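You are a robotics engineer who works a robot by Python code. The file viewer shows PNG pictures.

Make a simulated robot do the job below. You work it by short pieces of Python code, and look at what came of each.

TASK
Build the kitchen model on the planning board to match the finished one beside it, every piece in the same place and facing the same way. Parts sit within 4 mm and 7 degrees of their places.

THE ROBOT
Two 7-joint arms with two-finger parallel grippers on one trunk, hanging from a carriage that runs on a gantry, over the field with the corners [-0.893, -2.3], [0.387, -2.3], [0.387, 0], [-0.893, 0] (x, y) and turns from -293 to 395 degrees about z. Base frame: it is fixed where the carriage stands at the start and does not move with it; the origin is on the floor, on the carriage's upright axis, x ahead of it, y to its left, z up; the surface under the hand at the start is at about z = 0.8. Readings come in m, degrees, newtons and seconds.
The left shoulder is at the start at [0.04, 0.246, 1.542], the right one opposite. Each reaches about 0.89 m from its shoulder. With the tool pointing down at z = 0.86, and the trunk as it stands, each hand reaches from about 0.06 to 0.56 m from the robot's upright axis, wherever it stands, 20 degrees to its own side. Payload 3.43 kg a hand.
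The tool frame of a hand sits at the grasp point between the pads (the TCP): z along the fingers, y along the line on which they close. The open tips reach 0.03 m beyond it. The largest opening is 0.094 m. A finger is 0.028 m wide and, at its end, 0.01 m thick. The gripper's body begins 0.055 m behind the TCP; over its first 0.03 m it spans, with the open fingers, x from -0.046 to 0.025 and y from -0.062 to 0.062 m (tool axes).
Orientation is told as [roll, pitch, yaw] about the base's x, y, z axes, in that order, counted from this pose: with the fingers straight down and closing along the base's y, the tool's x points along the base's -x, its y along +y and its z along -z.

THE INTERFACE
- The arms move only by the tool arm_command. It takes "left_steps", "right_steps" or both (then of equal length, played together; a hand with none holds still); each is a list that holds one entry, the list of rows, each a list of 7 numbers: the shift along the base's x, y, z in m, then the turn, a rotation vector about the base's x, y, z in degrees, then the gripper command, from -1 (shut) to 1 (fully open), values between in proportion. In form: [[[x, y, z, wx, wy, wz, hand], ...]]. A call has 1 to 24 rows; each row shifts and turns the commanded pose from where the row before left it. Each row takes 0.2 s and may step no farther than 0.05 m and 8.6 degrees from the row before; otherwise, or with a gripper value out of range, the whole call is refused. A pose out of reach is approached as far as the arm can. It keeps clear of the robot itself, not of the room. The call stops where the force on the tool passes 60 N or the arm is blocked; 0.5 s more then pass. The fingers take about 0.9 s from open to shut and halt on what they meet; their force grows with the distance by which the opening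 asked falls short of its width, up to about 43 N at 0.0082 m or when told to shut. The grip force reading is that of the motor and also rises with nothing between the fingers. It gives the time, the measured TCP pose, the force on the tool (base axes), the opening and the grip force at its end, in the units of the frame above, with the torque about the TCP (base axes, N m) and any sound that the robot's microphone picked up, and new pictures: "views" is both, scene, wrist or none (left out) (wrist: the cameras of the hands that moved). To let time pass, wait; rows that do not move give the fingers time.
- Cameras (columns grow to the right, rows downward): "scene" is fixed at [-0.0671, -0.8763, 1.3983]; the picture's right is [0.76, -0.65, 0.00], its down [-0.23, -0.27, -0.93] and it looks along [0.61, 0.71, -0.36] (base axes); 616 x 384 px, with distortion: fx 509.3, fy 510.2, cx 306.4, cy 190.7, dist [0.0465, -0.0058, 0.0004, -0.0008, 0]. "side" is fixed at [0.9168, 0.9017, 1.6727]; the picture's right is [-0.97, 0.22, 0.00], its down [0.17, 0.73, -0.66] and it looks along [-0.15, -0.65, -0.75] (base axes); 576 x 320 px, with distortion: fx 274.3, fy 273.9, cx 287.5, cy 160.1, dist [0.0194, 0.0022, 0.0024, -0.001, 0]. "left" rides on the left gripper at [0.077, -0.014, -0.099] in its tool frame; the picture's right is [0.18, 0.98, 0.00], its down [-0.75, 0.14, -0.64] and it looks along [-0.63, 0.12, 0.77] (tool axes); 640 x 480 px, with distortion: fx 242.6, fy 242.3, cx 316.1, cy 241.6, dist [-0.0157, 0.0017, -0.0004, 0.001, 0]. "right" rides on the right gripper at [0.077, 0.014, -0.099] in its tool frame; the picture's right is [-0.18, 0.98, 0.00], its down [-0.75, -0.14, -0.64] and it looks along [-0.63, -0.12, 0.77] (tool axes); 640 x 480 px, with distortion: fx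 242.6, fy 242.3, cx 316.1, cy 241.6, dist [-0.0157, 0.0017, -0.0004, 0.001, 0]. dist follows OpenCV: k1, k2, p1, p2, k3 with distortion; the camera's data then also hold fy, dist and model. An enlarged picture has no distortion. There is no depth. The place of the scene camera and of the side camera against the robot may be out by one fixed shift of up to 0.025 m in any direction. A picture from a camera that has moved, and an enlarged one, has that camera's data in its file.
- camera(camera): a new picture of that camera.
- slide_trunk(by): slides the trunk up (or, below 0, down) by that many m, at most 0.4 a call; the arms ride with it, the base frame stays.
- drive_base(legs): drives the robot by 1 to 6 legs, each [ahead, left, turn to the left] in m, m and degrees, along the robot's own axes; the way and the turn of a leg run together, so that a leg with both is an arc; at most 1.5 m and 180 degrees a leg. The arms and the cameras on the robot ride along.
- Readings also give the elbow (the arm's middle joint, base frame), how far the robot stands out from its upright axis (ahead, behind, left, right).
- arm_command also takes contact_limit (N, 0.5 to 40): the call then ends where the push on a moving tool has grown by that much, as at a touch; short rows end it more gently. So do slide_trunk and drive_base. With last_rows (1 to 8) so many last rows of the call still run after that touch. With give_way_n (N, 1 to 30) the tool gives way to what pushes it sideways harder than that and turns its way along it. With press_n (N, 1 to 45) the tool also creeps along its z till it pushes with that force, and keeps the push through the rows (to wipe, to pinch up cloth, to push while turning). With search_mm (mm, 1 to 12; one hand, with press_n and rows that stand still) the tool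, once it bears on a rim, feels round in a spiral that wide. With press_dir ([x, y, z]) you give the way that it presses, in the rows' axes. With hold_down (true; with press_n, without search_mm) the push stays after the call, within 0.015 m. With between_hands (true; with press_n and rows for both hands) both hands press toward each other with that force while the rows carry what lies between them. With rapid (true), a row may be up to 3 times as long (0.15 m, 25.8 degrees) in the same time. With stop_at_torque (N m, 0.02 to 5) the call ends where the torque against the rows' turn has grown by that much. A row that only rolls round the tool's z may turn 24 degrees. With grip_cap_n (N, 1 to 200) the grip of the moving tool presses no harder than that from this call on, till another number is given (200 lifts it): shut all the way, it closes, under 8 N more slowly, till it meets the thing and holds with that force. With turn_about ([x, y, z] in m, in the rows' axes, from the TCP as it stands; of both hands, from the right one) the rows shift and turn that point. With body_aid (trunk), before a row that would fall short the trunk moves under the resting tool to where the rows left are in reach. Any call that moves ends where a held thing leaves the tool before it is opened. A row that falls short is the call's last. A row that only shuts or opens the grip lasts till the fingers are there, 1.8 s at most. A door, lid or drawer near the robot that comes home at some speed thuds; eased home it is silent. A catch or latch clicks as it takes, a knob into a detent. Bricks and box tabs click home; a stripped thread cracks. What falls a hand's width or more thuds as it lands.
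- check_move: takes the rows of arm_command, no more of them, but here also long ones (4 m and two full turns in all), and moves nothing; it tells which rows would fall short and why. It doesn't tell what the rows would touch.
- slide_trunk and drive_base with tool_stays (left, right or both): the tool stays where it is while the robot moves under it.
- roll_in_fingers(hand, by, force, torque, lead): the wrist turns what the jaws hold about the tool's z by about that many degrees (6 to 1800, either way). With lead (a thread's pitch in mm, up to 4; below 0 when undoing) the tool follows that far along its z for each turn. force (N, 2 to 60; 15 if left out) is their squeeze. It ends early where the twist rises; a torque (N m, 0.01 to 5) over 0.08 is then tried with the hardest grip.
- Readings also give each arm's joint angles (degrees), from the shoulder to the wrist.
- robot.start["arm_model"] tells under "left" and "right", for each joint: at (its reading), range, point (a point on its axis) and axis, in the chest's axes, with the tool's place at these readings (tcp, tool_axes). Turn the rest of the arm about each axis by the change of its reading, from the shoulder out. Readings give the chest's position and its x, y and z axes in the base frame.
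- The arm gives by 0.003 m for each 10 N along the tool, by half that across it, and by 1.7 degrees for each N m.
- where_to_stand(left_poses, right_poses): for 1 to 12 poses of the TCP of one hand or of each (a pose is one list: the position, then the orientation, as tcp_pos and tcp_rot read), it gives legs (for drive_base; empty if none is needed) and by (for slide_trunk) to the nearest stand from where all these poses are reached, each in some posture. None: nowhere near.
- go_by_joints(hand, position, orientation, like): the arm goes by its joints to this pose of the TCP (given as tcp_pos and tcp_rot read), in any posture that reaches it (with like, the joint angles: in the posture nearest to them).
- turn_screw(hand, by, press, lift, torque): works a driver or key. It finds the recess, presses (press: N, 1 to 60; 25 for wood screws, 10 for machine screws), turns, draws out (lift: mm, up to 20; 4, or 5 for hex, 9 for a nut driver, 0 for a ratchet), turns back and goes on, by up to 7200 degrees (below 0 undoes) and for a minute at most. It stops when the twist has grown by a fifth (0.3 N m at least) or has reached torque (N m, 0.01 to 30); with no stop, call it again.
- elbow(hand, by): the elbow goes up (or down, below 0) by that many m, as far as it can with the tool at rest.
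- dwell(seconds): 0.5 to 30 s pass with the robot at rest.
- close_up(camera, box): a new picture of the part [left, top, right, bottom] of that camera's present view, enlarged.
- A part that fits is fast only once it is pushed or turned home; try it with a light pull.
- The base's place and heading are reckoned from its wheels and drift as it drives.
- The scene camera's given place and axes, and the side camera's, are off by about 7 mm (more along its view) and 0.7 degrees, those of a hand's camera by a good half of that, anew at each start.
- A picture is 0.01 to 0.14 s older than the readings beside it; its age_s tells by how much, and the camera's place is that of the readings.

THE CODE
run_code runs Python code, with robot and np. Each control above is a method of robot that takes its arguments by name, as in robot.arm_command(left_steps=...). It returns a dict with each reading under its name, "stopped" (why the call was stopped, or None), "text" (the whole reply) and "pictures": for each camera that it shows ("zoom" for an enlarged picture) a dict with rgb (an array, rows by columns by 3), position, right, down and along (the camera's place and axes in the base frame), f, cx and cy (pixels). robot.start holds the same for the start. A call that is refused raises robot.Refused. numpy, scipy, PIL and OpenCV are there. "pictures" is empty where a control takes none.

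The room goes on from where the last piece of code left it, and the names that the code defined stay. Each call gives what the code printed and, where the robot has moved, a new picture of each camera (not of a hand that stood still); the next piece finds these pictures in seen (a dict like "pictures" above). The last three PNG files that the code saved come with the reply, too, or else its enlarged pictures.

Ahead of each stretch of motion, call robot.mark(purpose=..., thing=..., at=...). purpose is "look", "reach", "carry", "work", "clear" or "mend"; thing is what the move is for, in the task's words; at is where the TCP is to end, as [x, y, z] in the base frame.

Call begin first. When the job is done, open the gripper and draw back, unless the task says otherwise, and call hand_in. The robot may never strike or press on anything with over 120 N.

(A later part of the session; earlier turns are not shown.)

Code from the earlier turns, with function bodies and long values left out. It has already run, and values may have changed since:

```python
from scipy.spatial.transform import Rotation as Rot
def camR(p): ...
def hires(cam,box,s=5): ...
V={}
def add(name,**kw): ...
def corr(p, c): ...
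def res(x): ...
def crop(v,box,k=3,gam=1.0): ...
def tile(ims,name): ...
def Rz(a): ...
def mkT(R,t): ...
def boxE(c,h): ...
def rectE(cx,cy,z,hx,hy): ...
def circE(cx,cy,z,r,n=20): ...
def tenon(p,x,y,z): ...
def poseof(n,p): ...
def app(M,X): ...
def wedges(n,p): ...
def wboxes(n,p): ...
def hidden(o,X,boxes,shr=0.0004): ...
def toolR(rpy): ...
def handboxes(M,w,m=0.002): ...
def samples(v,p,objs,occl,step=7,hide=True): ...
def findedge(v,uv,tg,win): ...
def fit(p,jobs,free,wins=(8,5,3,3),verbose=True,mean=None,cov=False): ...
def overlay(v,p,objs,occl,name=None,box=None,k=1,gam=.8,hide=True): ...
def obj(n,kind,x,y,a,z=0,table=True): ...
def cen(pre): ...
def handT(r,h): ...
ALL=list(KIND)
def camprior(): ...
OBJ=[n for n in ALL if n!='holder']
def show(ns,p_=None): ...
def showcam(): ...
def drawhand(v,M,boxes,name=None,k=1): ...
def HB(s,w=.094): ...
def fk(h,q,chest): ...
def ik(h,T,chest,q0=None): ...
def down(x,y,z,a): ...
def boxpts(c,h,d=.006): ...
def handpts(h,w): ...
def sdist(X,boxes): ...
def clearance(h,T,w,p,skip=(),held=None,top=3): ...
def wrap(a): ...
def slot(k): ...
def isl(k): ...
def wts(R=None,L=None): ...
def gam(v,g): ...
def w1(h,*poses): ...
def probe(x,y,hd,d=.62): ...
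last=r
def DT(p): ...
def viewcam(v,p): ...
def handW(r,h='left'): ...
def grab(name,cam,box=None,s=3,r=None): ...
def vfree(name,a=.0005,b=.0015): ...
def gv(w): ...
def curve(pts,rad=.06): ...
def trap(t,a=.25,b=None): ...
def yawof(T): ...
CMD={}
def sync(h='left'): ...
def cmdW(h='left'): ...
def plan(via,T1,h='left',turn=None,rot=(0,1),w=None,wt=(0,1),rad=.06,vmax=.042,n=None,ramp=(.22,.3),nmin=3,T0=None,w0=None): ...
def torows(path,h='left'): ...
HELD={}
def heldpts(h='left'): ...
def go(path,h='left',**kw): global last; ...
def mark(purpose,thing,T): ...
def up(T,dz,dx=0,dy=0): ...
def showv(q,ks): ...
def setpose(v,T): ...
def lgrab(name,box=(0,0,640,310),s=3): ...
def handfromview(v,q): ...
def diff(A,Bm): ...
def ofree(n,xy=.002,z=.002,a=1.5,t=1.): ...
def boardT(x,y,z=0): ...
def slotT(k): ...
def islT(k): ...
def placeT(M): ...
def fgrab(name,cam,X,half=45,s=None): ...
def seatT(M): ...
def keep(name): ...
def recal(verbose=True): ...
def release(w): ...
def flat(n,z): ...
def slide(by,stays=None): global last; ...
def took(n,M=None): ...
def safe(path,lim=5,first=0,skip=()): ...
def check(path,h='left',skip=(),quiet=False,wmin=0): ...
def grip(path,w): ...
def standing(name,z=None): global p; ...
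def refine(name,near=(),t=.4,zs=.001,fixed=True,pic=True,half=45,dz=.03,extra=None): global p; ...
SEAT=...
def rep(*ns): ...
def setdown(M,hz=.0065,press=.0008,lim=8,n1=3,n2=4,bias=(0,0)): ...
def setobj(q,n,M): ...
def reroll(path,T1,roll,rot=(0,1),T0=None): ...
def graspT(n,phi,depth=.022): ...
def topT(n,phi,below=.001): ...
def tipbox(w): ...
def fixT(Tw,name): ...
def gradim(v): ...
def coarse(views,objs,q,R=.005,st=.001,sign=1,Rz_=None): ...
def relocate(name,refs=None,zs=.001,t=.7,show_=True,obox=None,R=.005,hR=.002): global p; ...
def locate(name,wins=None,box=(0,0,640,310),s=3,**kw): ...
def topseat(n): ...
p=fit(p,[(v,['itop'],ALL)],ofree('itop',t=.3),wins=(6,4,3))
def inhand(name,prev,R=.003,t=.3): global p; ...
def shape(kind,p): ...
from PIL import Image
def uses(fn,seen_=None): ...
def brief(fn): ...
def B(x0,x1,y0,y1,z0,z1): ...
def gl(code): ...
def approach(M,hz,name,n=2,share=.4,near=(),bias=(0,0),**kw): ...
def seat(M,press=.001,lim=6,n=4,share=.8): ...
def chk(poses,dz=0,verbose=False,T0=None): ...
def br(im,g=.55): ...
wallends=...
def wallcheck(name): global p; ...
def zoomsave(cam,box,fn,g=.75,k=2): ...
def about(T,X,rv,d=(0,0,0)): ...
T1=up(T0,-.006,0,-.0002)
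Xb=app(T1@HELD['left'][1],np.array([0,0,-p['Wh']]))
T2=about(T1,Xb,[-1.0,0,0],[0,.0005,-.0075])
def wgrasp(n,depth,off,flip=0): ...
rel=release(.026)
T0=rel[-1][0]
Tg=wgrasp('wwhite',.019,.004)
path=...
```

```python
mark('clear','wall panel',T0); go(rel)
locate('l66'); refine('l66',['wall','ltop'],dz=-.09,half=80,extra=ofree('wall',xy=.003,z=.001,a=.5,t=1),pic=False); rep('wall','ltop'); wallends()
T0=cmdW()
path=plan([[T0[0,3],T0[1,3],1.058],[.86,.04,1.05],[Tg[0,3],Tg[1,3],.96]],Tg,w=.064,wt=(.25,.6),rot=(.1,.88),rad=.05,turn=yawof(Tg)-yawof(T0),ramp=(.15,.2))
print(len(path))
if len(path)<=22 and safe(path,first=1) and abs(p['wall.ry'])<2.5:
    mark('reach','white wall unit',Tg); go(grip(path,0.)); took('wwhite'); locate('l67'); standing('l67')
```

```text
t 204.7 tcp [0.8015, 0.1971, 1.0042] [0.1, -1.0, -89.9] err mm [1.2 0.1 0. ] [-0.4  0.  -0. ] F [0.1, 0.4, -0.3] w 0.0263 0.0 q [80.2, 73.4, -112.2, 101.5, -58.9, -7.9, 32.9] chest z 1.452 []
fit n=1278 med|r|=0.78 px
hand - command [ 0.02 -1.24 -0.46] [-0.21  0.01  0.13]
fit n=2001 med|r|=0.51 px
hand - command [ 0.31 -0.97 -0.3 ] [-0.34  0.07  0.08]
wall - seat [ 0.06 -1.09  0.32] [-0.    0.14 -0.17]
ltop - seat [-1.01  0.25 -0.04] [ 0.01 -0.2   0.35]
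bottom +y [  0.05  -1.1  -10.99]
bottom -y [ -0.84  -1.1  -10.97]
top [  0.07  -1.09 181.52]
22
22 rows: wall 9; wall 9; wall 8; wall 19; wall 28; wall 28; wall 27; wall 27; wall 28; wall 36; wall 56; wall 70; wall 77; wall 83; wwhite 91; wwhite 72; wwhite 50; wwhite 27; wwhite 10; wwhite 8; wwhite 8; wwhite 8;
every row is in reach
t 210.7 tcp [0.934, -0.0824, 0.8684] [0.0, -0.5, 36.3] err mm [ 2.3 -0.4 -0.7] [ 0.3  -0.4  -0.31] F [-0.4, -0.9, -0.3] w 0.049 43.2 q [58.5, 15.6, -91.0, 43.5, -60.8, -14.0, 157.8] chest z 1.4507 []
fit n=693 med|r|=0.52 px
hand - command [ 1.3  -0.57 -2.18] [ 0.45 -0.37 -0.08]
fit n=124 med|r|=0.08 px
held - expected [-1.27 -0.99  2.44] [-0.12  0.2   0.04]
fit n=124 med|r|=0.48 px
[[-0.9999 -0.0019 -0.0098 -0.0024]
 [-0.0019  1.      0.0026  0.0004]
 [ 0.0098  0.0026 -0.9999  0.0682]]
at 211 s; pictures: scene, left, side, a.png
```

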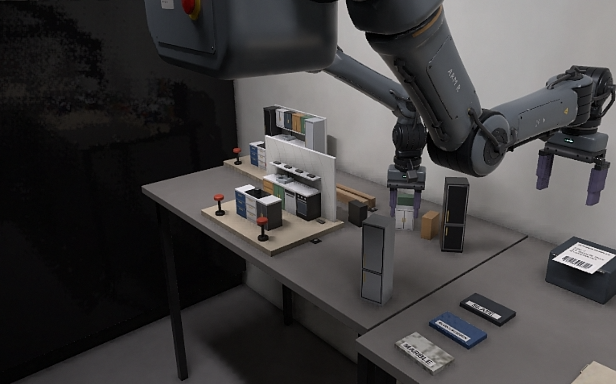

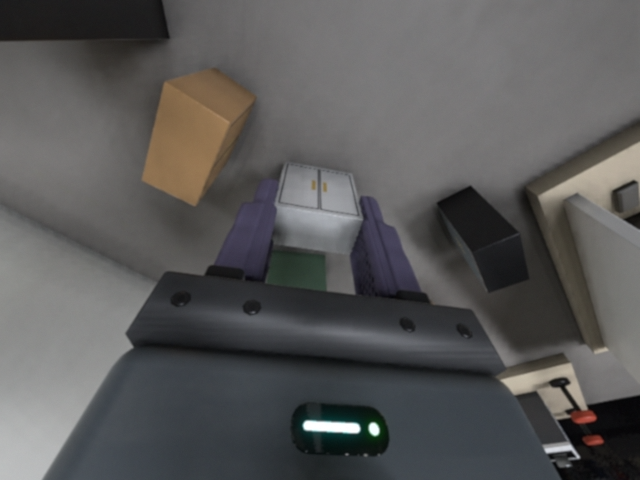

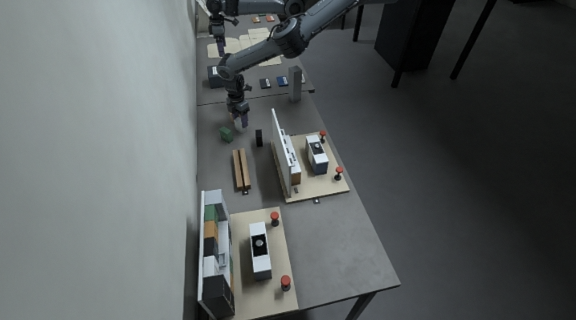

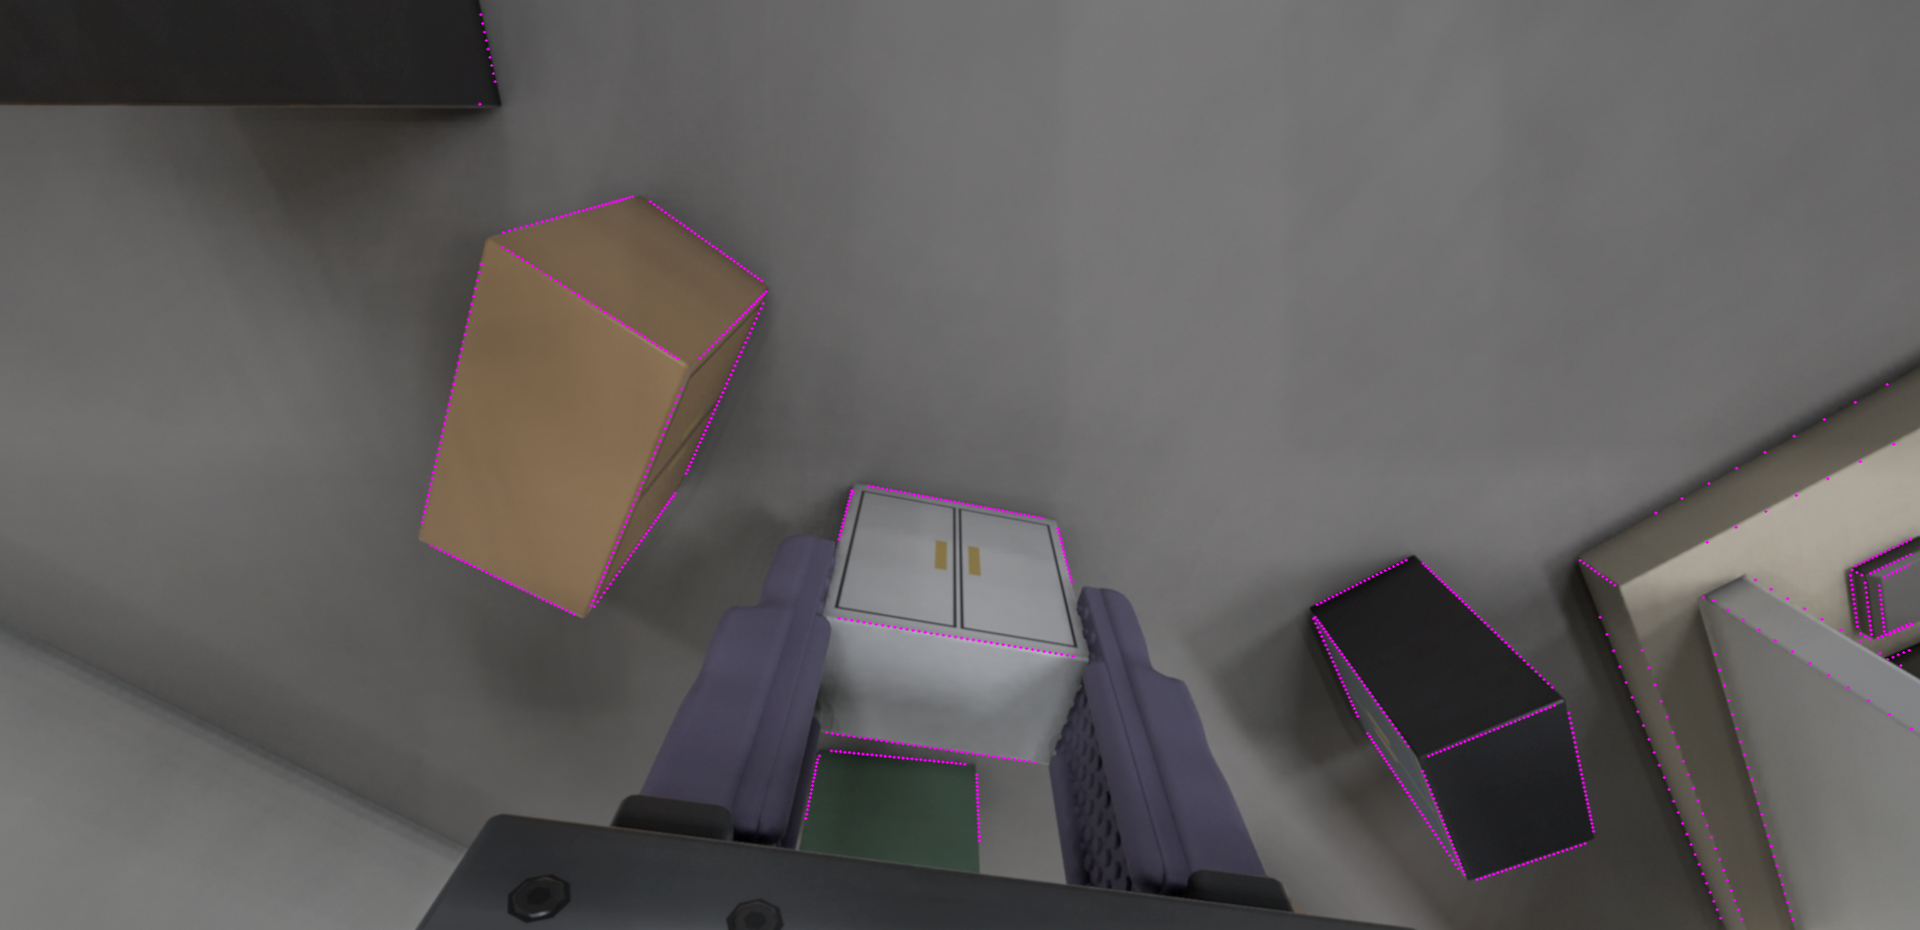

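```python
Ts=placeT(SEAT['wwhite']()); Th=up(Ts,.014,-.007); print(Th[:3,3],yawof(Th))
T0=cmdW()
path=plan([[T0[0,3]-.002,T0[1,3],.945],[.745,-.02,1.025],[.752,.22,1.028]],Th,rot=(.08,.5),rad=.06,vmax=.038)
if safe(path,first=1):
    o=check(path,quiet=True)
    if min(a_ for a_,b_ in o[2:-3])>=12:
        mark('carry','white wall unit',Ts); go(path); locate('l68'); refine('l68',['wall'],t=.5,extra=ofree('wall',xy=.001,z=.0003,a=.3,t=.5)); rep('wwhite','wall')
```

```text
[0.7731 0.2748 1.0128] -0.28914662718070927
20 rows: table 4; table 13; worange 26; worange 39; worange 54; wblack 53; wall 54; wall 39; wall 31; wall 28; wall 31; wall 26; wall 26; wall 26; wall 24; wall 20; wall 16; wall 12; wall 9; wall 8;
every row is in reach
t 215.0 tcp [0.7727, 0.2752, 1.0124] [-0.1, -1.1, -0.1] err mm [0.2 1.3 0.2] [-0.25 -0.67 -0.08] F [-0.2, 0.2, -0.3] w 0.049 43.2 q [60.7, 84.5, -90.7, 100.4, -59.9, -8.2, 110.4] chest z 1.4511 []
fit n=1213 med|r|=0.44 px
hand - command [-0.78 -0.04 -1.43] [-0.09 -0.84  0.03]
fit n=137 med|r|=0.09 px
held - expected [-0.34  2.29  0.83] [ 0.05 -0.3   0.01]
fit n=1730 med|r|=0.31 px
hand - command [-0.66  0.1  -1.55] [-0.13 -0.81  0.05]
wwhite - seat [-7.14  2.11 13.32] [-0.16 -1.02 -0.05]
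wall - seat [ 0.09 -1.03  0.3 ] [ 0.04  0.02 -0.13]
at 215 s; pictures: scene, left, side, a.png, b.png
```

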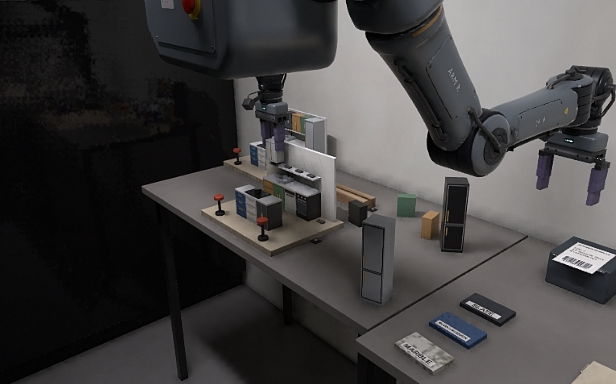

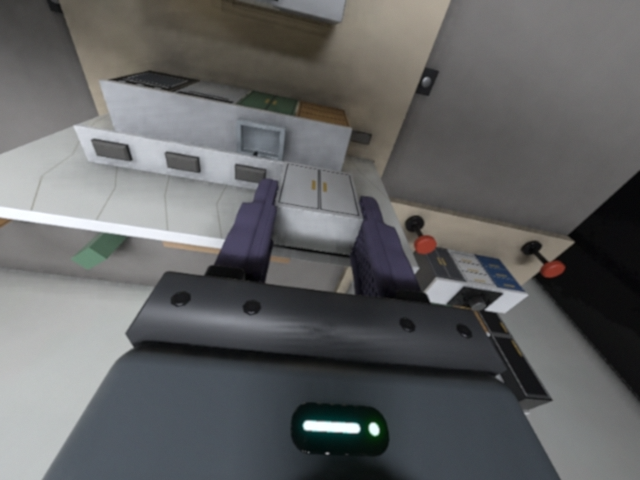

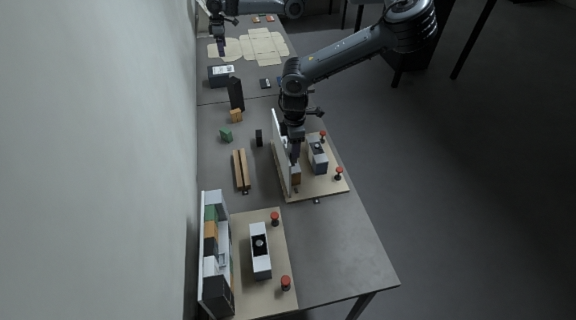

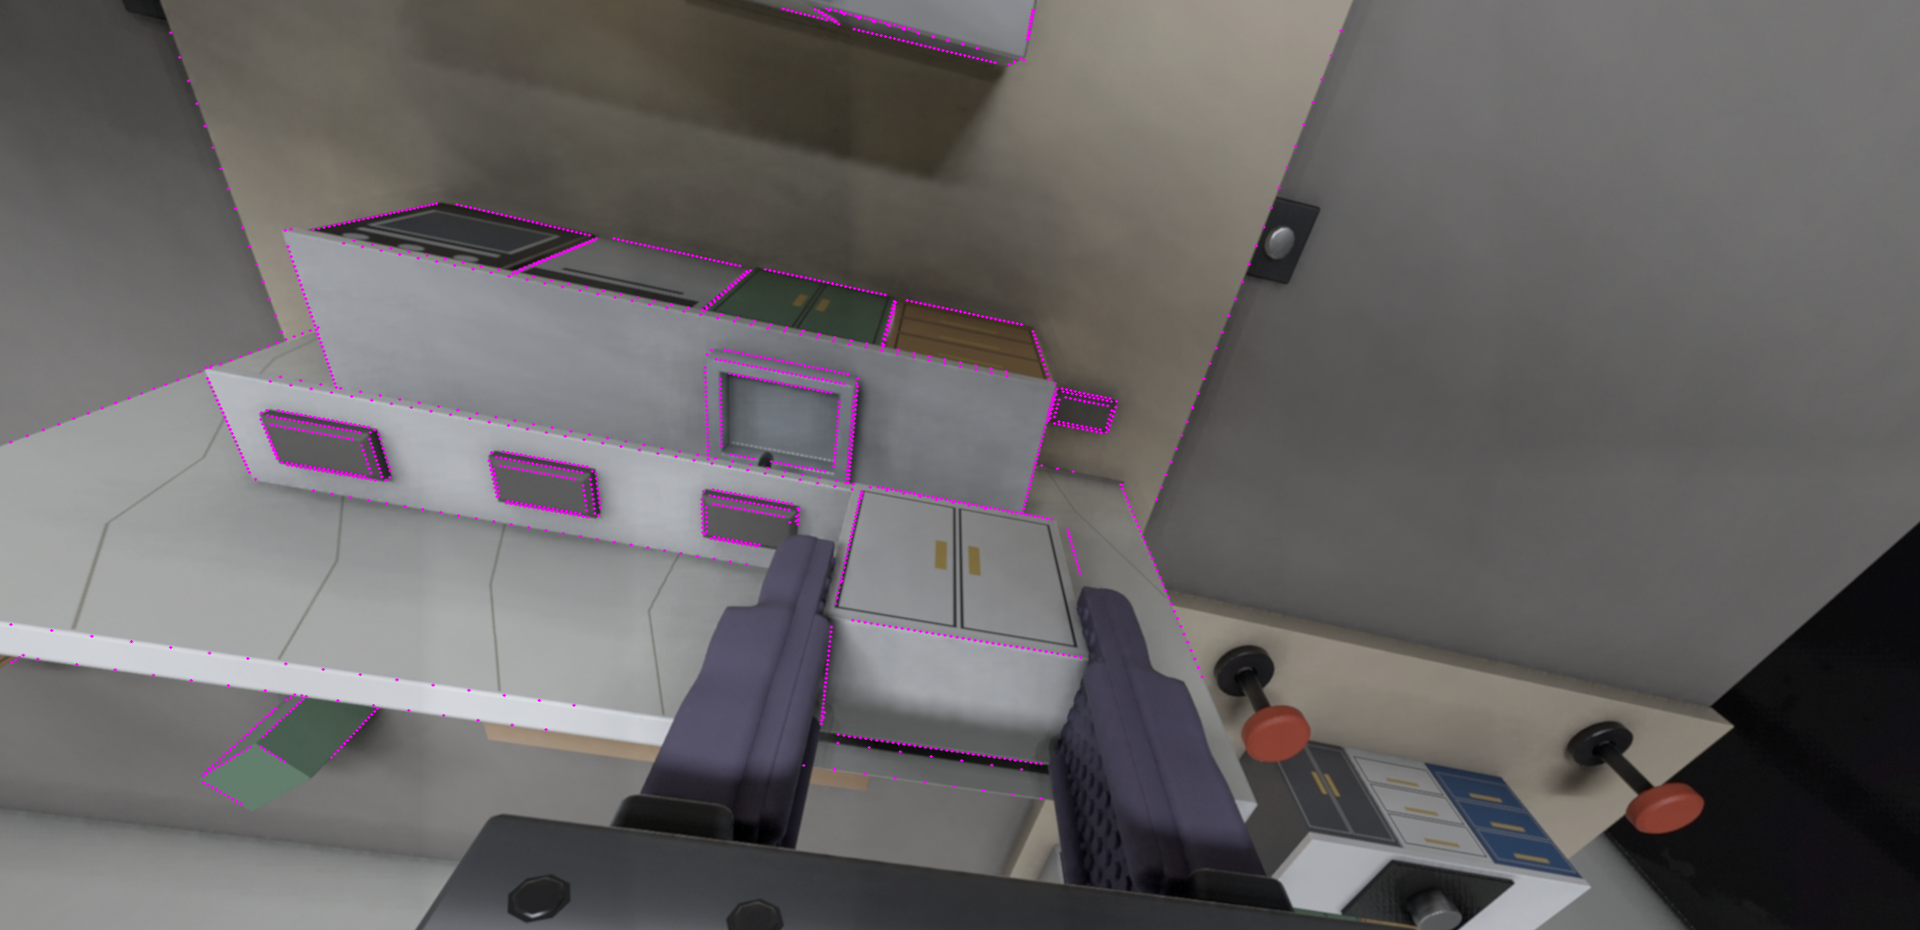

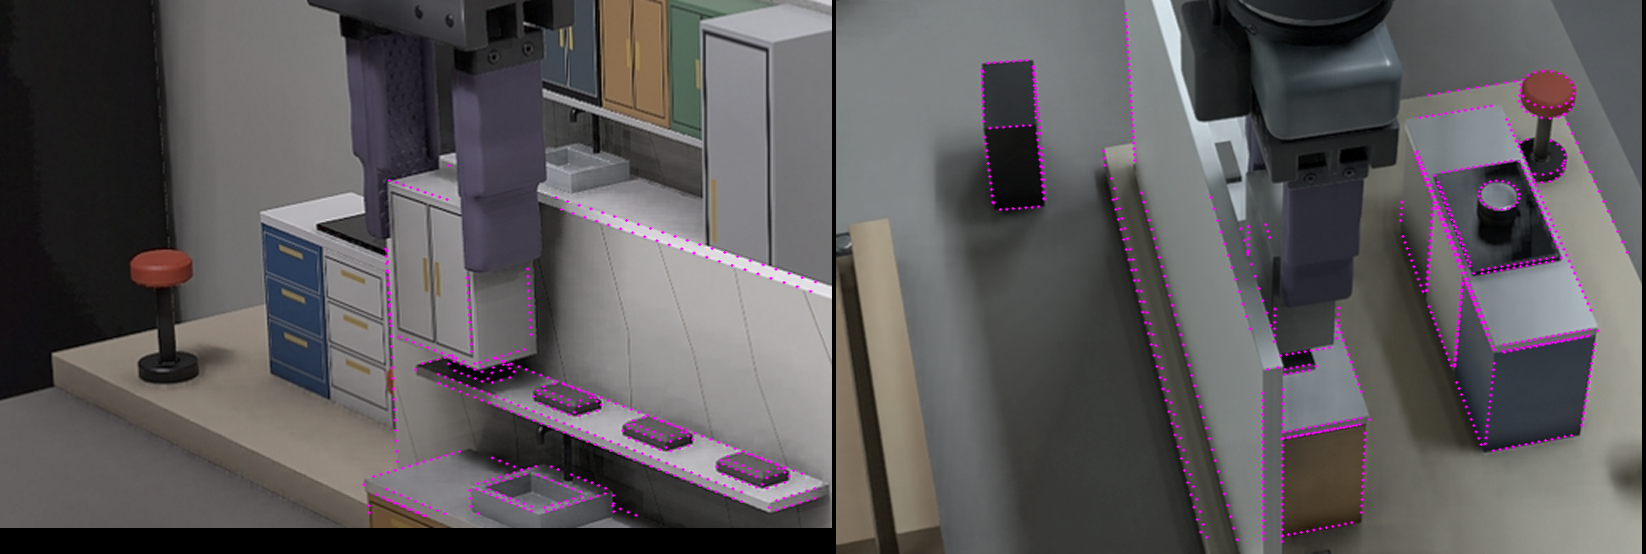

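```python
G0=np.linalg.inv(V['l67']['H'])@mkT(np.eye(3),[0,0,0]); 
G0=np.array([[-0.9999,-0.0019,-0.0098,-0.0024],[-0.0019,1,0.0026,0.0004],[0.0098,0.0026,-0.9999,0.0682],[0,0,0,1]]); G0[:3,:3]=Rot.from_matrix(G0[:3,:3]).as_matrix()
def look(name,G0,near=('wall',),new=True,half=32,dz=.03,kk=2.):
    global p
    n=HELD['left'][0]
    if new: HELD['left']=(n,G0.copy()); locate(name,show_=False)
    v=V[name]; setobj(p,n,v['H']@G0); X=poseof(n,p)[:3,3]+[0,0,dz]
    a_=fgrab('fs','scene',X,half); b_=fgrab('fd','side',X,half)
    others=[o_ for o_ in OBJ if o_!=n]; f=vfree(name,.002,.004)
    for k in near: f.update(ofree(k,xy=.001,z=.0003,a=.3,t=.5) if k=='wall' else ofree(k,xy=.001,z=.0003,a=1,t=0))
    p=fit(p,[(v,others,ALL),(a_,list(near),ALL),(b_,list(near),ALL)],f,wins=(5,3,3)); v['H']=handfromview(v,p)
    setobj(p,n,v['H']@G0); HELD['left']=(n,G0.copy()); print('hand - command',*diff(v['H'],cmdW())); M0=poseof(n,p)
    q=fit(p,[(v,[n],ALL)],ofree(n,xy=.001,z=.001,a=1,t=.5),wins=(3,2)); print('in-hand check',*diff(poseof(n,q),M0))
    q=fit(p,[(a_,[n],ALL),(b_,[n],ALL)],ofree(n,xy=.001,z=.001,a=.3,t=.2),wins=(4,3,2)); print('fixed cams check',*diff(poseof(n,q),M0))
    tile([overlay(a_,p,OBJ,ALL,k=kk),overlay(b_,p,OBJ,ALL,k=kk*.8)],'b.png')
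    im=overlay(v,p,OBJ,ALL,k=1.); Image.fromarray(im[250:900,400:1500]).save('a.png'); rep(n,*near)
look('l68',G0,new=False)
```

```text
fit n=1537 med|r|=0.32 px
hand - command [-0.65  0.13 -1.56] [-0.14 -0.81  0.05]
fit n=124 med|r|=0.19 px
in-hand check [-0.26 -0.06  0.58] [ 0.03 -0.25 -0.01]
fit n=62 med|r|=0.35 px
fixed cams check [ 0.37 -0.21 -0.83] [ 0.    0.   -0.01]
wwhite - seat [-6.77 -0.14 12.47] [-0.18 -0.69  0.01]
wall - seat [ 0.09 -1.02  0.3 ] [ 0.04  0.02 -0.13]
at 215 s; pictures: b.png, a.png
```

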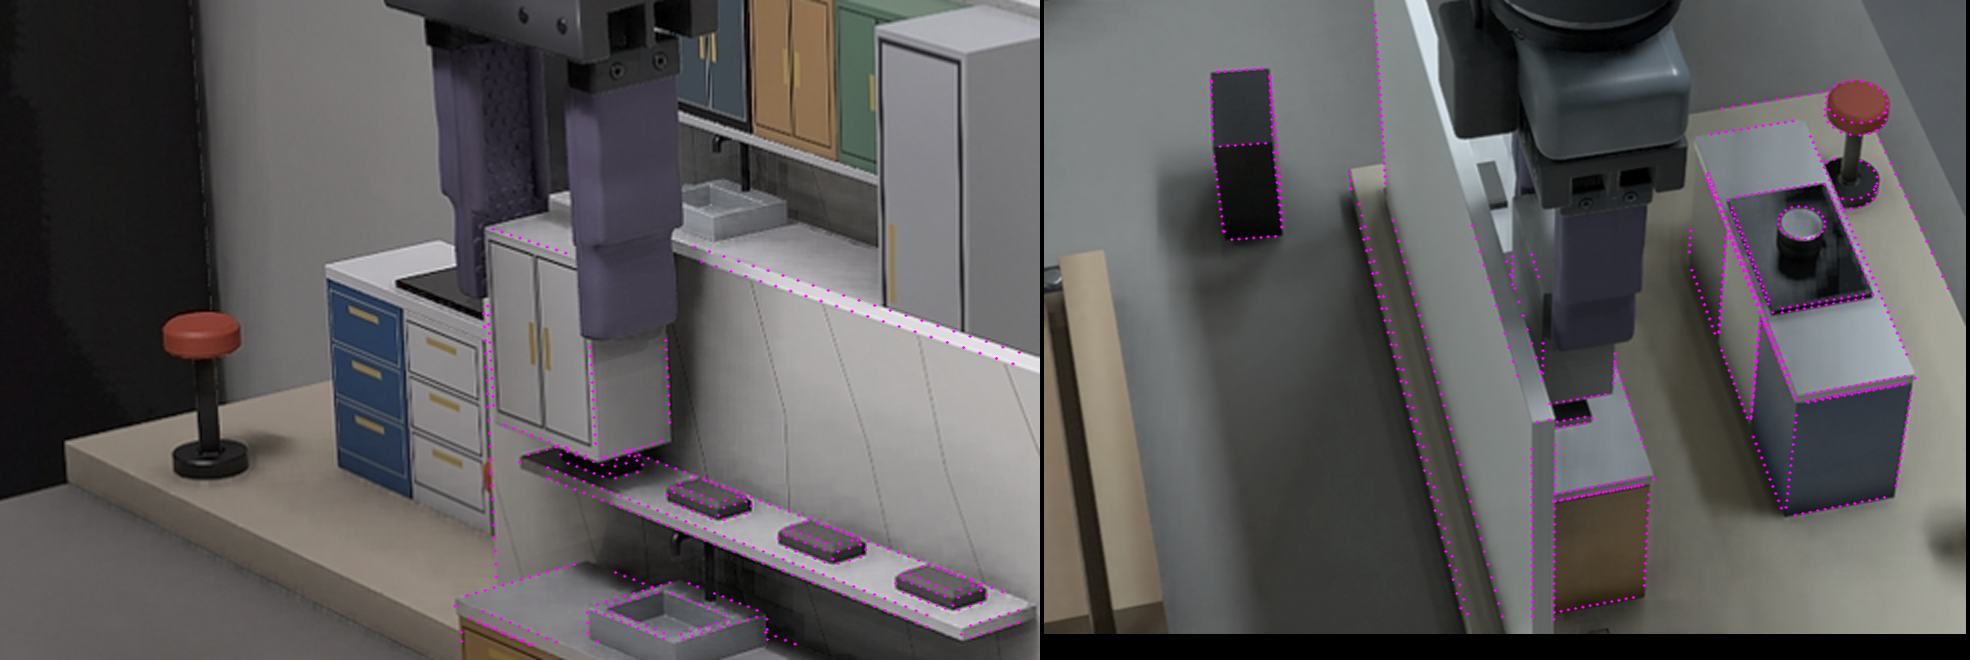

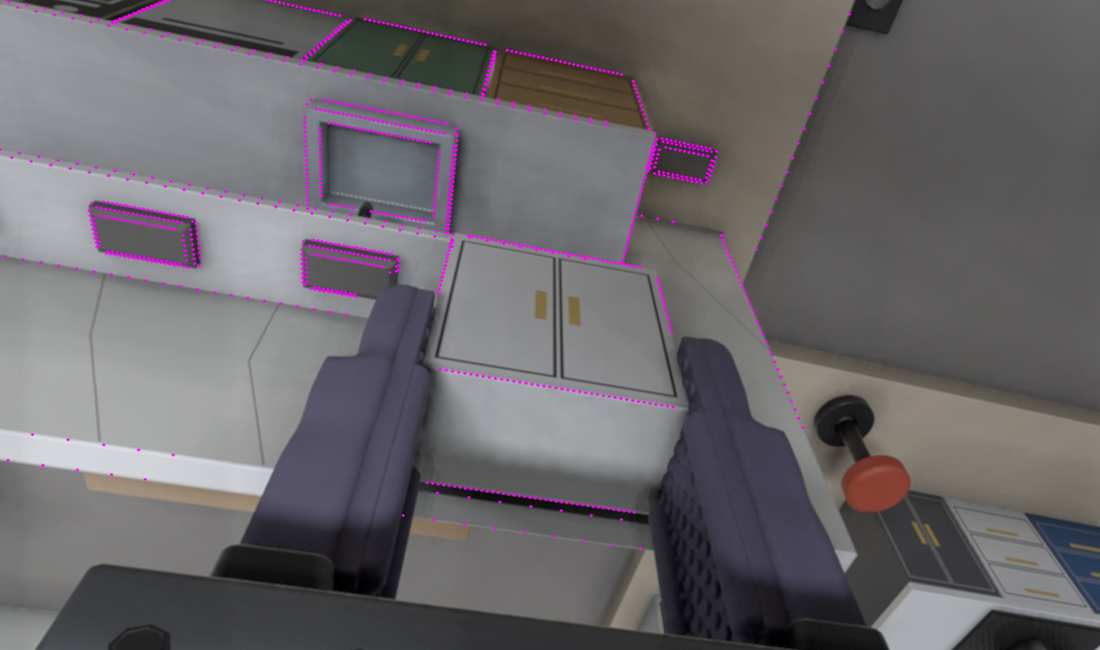

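```python
def toward(M,hz,bias=(0,0),rs=.7,share=.3,n=3,lim=4):
    nme=HELD['left'][0]; Mo=poseof(nme,p); dp,dr=diff(Mo,M); e=np.array(diff(handT(last,'left'),CMD['left'])[0])/1000
    Ta=about(cmdW(),Mo[:3,3],-rs*np.array(dr),-np.array(dp)/1000+[bias[0]+share*e[0],bias[1]+share*e[1],hz])
    go(plan([],Ta,n=n,ramp=(.1,.3)),contact_limit=lim)
toward(SEAT['wwhite'](),.0072,bias=(-.0005,0)); look('l69',G0)
```

```text
t 216.0 tcp [0.7793, 0.2741, 1.0056] [0.4, -0.6, -0.2] err mm [-0.1 -0.2 -1.4] [ 0.13 -0.66 -0.17] F [-0.8, -0.7, -0.3] w 0.049 42.9 q [60.6, 82.6, -90.7, 98.3, -60.2, -8.3, 110.3] chest z 1.4511 []
fit n=1178 med|r|=0.38 px
hand - command [-0.17 -0.92 -2.39] [ 0.08 -0.87  0.02]
fit n=139 med|r|=0.12 px
held - expected [-0.13  2.29  0.33] [ 0.07 -0.21  0.05]
fit n=1493 med|r|=0.35 px
hand - command [-0.26 -0.93 -2.35] [ 0.09 -0.91  0.02]
fit n=124 med|r|=0.15 px
in-hand check [-0.16 -0.01  0.36] [ 0.02 -0.21  0.01]
fit n=53 med|r|=0.33 px
fixed cams check [ 0.07 -0.35 -0.45] [ 0.   -0.02  0.  ]
wwhite - seat [ 0.09 -0.43  6.36] [ 0.17 -0.3  -0.01]
wall - seat [ 0.08 -1.02  0.34] [ 0.05  0.01 -0.14]
at 216 s; pictures: scene, left, side, b.png, a.png
```

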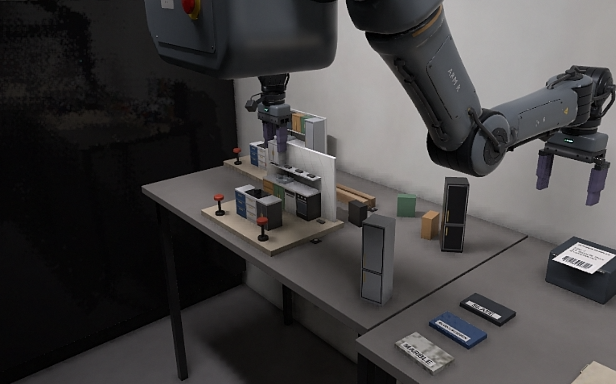

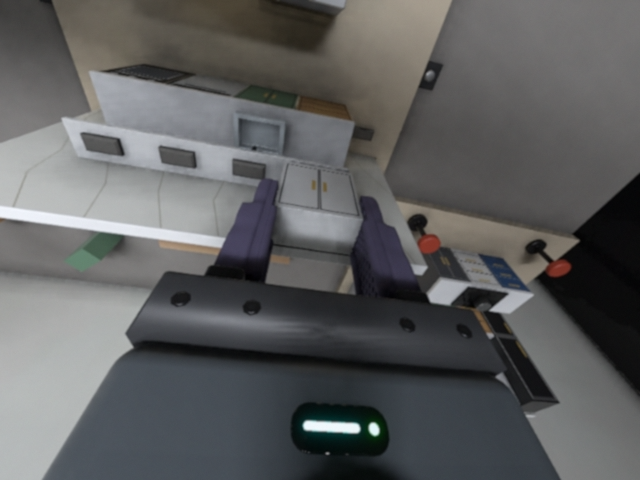

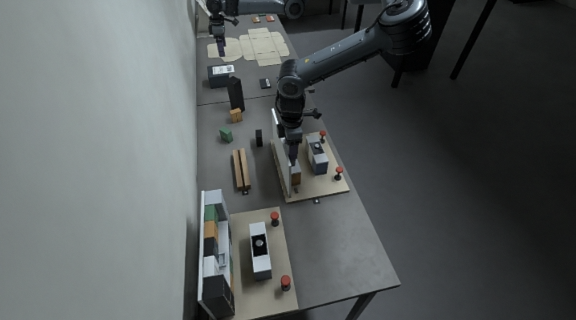

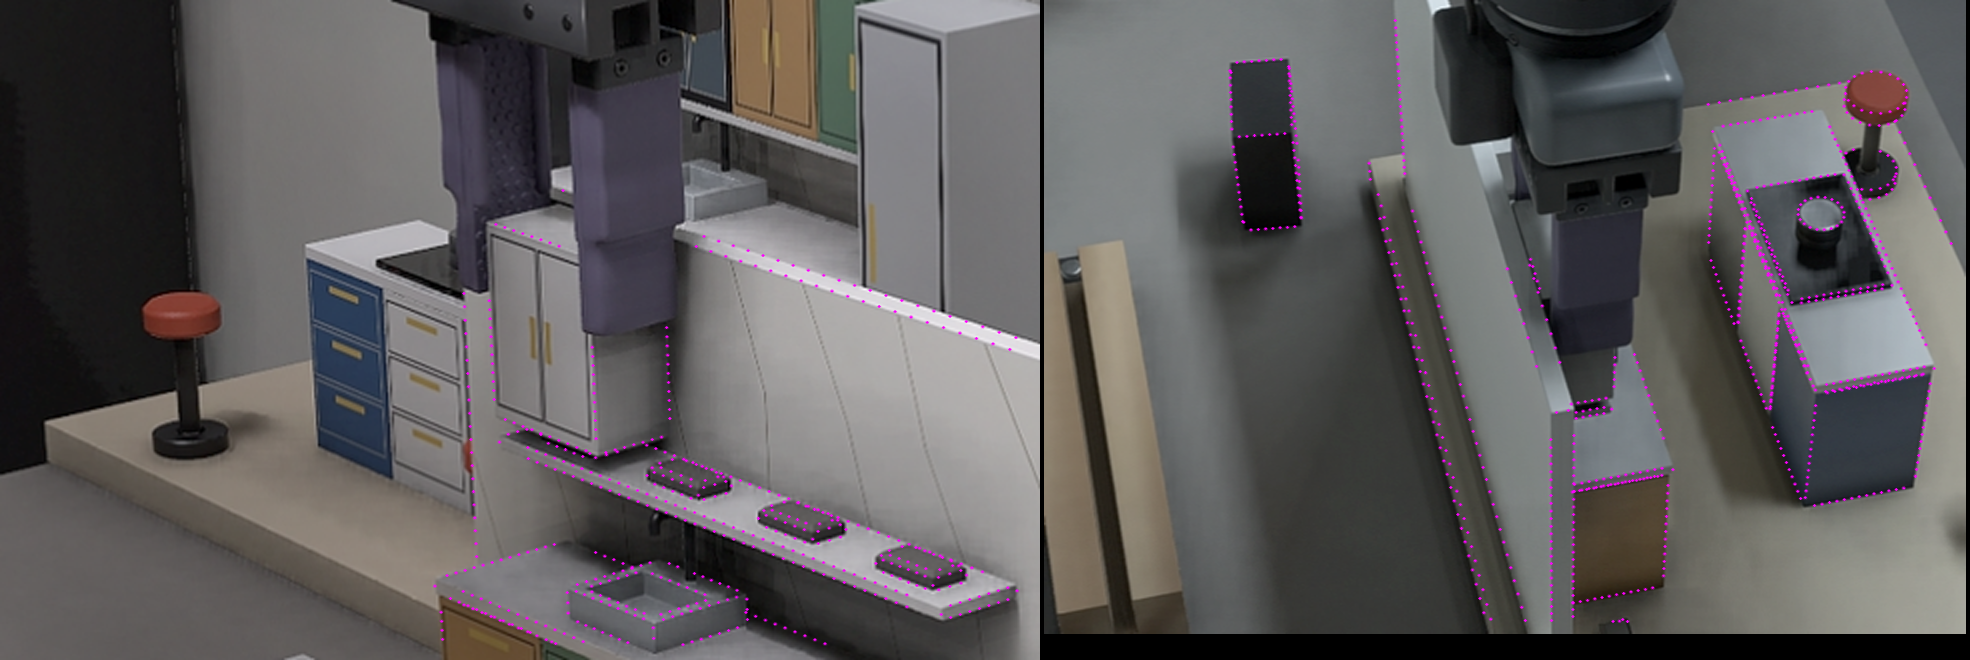

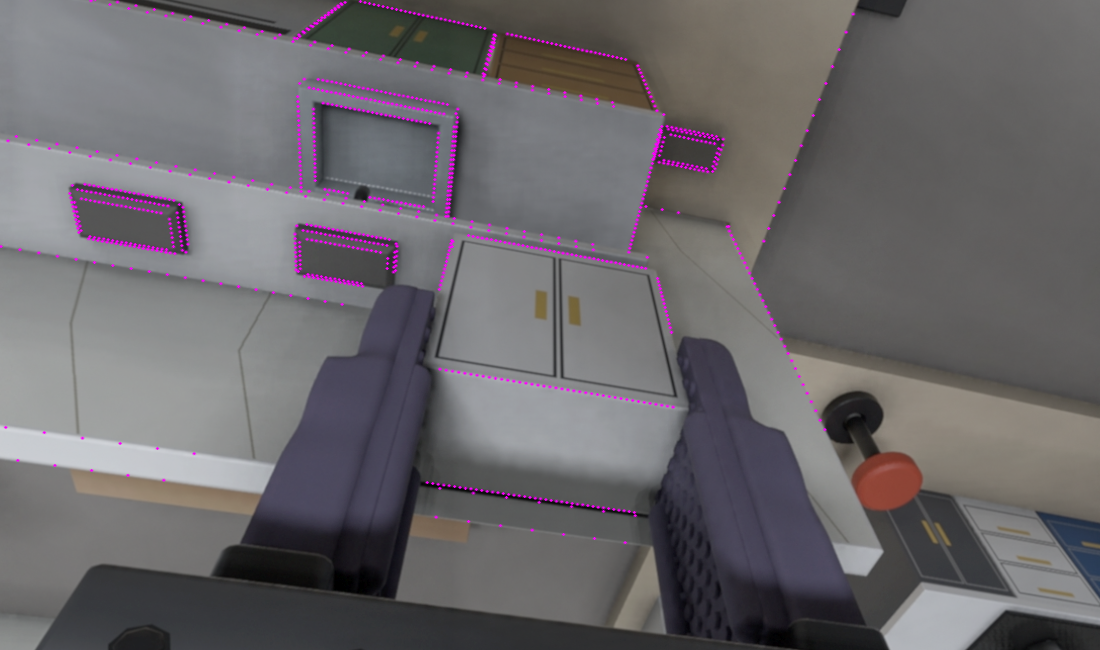

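```python
T0=cmdW(); T1=up(T0,-.0064,0,.0004)
go(plan([],T1,n=4,ramp=(.1,.5)),contact_limit=4); look('l70',G0)
```

```text
t: 217.4
left_tcp_pos: [0.7802, 0.2746, 1.0016]
left_tcp_rot: [0.4, -0.8, -0.1]
left_ft_force: [0.1, -0.2, 0.1]
left_ft_torque: [0.02, 0.02, 0.04]
left_grip_width: 0.049
left_grip_force: 42.8
left_joint angles: [60.1, 82.1, -90.9, 97.4, -59.6, -8.2, 109.9]
left_elbow: [0.5485, 0.3588, 1.4115]
right_tcp_pos: [0.9595, -0.4664, 1.0317]
right_tcp_rot: [0.1, 0.0, -6.8]
right_ft_force: [0.1, 0.0, -0.4]
right_ft_torque: [-0.02, 0.0, 0.01]
right_grip_width: 0.0942
right_grip_force: 0.0
right_joint angles: [34.0, -3.2, -3.1, 66.1, -5.2, -100.3, 9.6]
right_elbow: [0.598, -0.4579, 1.1888]
left joints allow a turn about the tool's z of: [280.0, -60.0]
trunk travel left (down, up): [-0.604, 0.177]
robot x, y, heading: [0.3747, -0.2034, -6.8]
stands out: [0.66, 0.094, 0.639, 0.307]
chest position: [0.3722, -0.2025, 1.4511]
chest axes: [[0.9929, -0.1187, 0.0], [0.1187, 0.9929, 0.0], [0.0, 0.0, 1.0]]
stops so far: 1
stopped in row 4 (left hand): the force on the tool changed by as much as was asked; the commanded pose now lies on the row's line, as far along as the tool got
t 217.4 tcp [0.7802, 0.2746, 1.0016] [0.4, -0.8, -0.1] err mm [0. 0. 0.] [0. 0. 0.] F [0.1, -0.2, 0.1] w 0.049 42.8 q [60.1, 82.1, -90.9, 97.4, -59.6, -8.2, 109.9] chest z 1.4511 []
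fit n=1190 med|r|=0.55 px
hand - command [-1.07 -0.38 -2.09] [-0.01 -0.33  0.09]
fit n=122 med|r|=0.17 px
held - expected [-0.46 -0.1  -2.9 ] [-0.06  0.24 -0.11]
fit n=1477 med|r|=0.33 px
hand - command [-0.22 -0.29 -2.  ] [-0.04 -0.07  0.09]
fit n=113 med|r|=0.15 px
in-hand check [0.09 0.03 0.1 ] [ 0.05 -0.3   0.08]
fit n=49 med|r|=0.42 px
fixed cams check [ 0.16 -0.57 -0.47] [ 0.01 -0.02  0.  ]
wwhite - seat [0.33 0.49 1.26] [ 0.16 -0.56 -0.01]
wall - seat [ 0.97 -1.05  0.35] [ 0.06  0.25 -0.15]
at 217 s; pictures: scene, left, side, b.png, a.png
```

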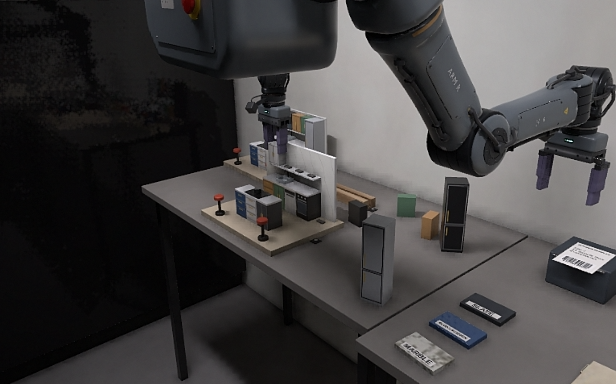

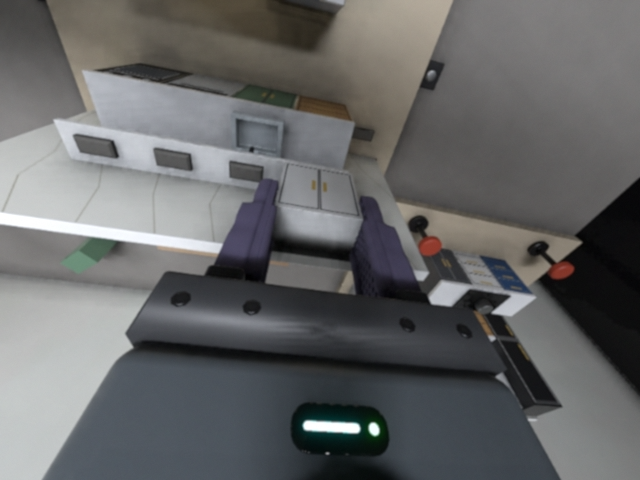

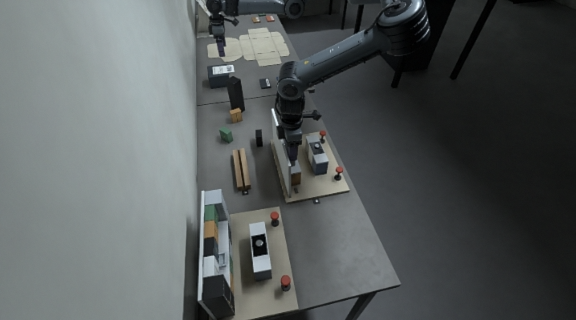

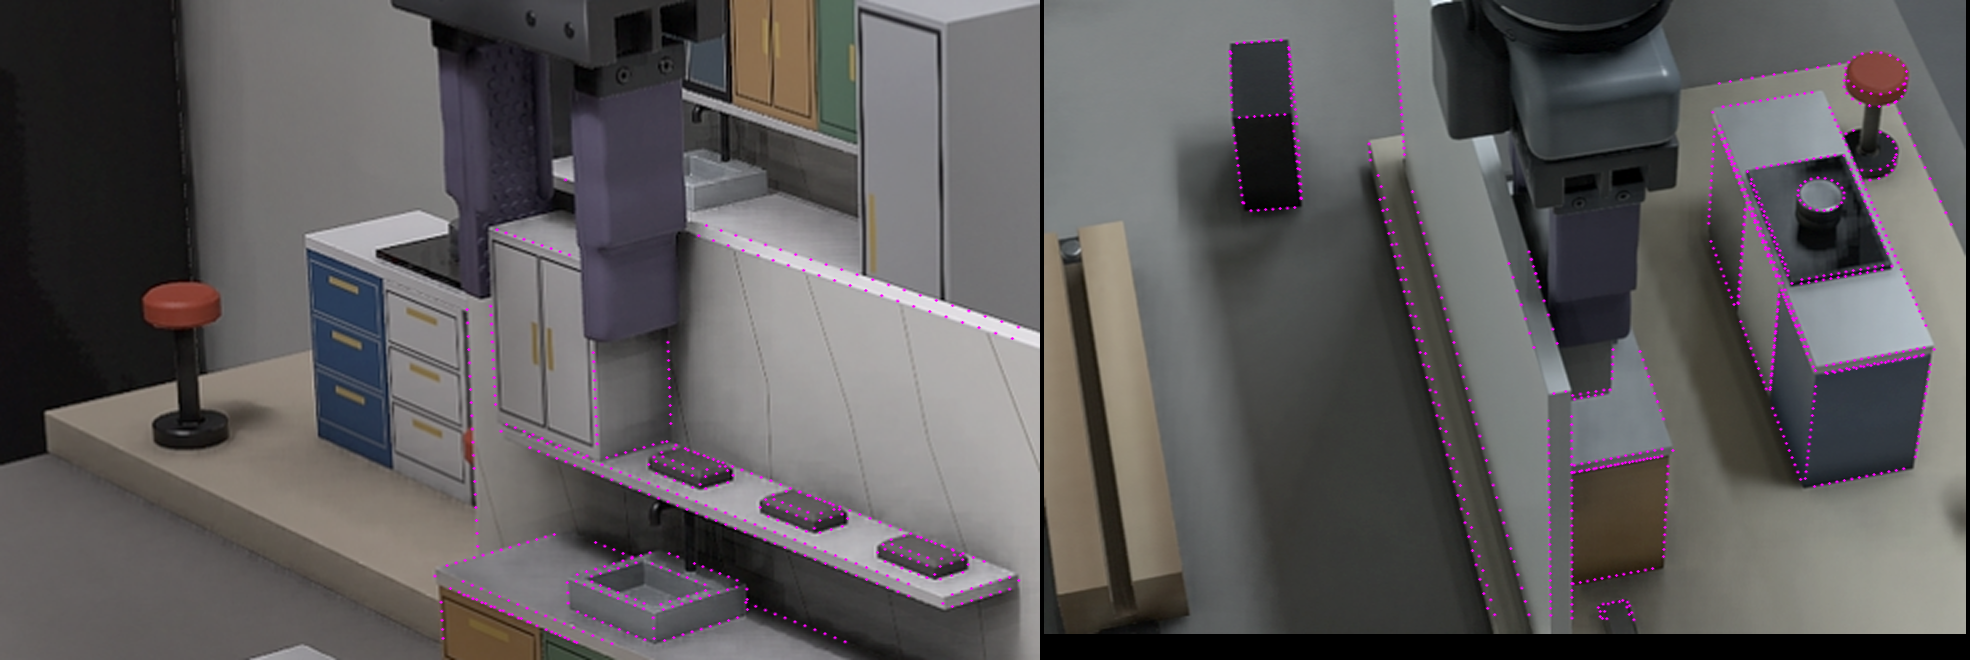

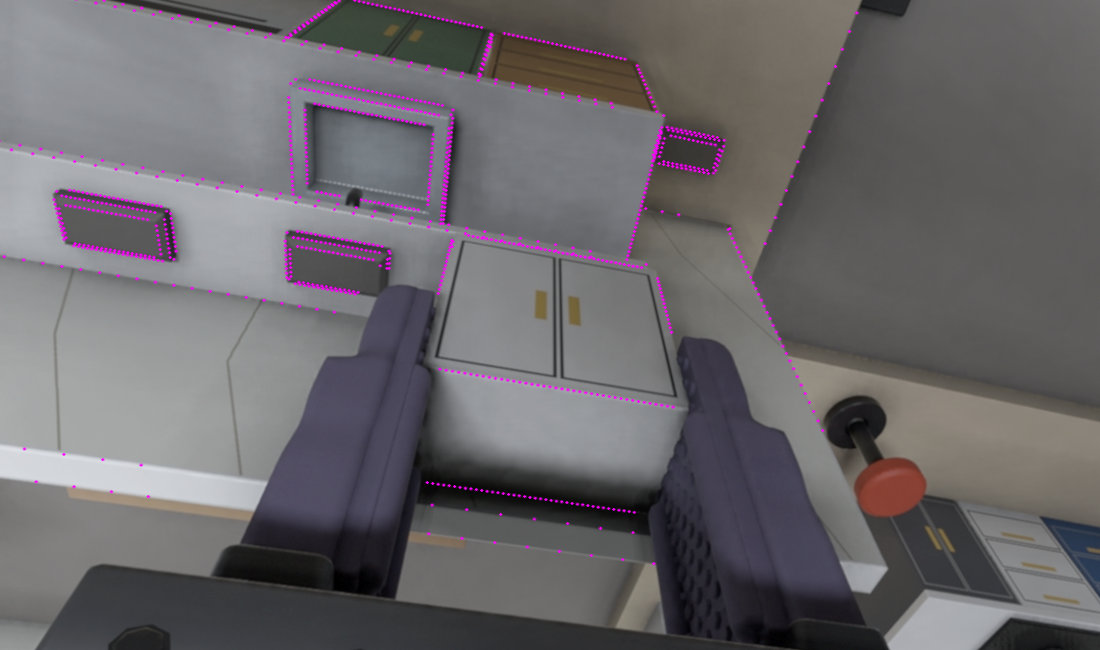

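```python
setobj(p,'wwhite',SEAT['wwhite']())
rel=release(.060); T0=rel[-1][0]
Tg=wgrasp('btall',.019,.021,-180)
path=plan([[T0[0,3]-.004,T0[1,3],1.065],[.83,.02,1.08],[Tg[0,3],Tg[1,3],1.065]],Tg,T0=T0,w0=.06,w=.066,wt=(.25,.6),rot=(.08,.9),rad=.05,turn=(p['btall.a']-180)-yawof(T0),ramp=(.15,.2))
ok=safe(rel+path,first=1)
for T_,w in path: print(np.round(T_[:3,3],3),round(yawof(T_),1),round(w,3))
```

```text
24 rows: wall 1; wall 3; wall 4; wall 8; wall 29; wall 41; wall 43; wall 45; wall 47; wall 49; wall 51; wall 54; wall 68; wall 88; wall 111; btall 89; btall 68; btall 62; btall 58; btall 39; btall 16; btall 8; btall 8; btall 8;
every row is in reach
[0.781 0.275 1.007] -0.4 0.06
[0.78  0.275 1.022] -0.4 0.06
[0.779 0.269 1.045] -2.9 0.06
[0.784 0.244 1.065] -9.0 0.06
[0.79  0.211 1.069] -17.4 0.06
[0.797 0.178 1.071] -25.8 0.06
[0.804 0.144 1.073] -34.2 0.061
[0.811 0.111 1.075] -42.5 0.062
[0.818 0.078 1.077] -50.9 0.062
[0.825 0.045 1.078] -59.3 0.063
[0.834 0.012 1.079] -67.7 0.064
[ 0.843 -0.021  1.078] -76.1 0.065
[ 0.853 -0.053  1.076] -84.5 0.065
[ 0.864 -0.085  1.074] -92.9 0.066
[ 0.874 -0.117  1.072] -101.3 0.066
[ 0.885 -0.15   1.07 ] -109.6 0.066
[ 0.895 -0.182  1.069] -118.0 0.066
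[ 0.905 -0.214  1.065] -126.4 0.066
[ 0.913 -0.238  1.045] -134.2 0.066
[ 0.915 -0.244  1.021] -138.7 0.066
[ 0.915 -0.244  1.002] -139.6 0.066
[ 0.915 -0.244  0.991] -139.6 0.066
[ 0.915 -0.244  0.987] -139.6 0.066
at 217 s; pictures: scene, side
```

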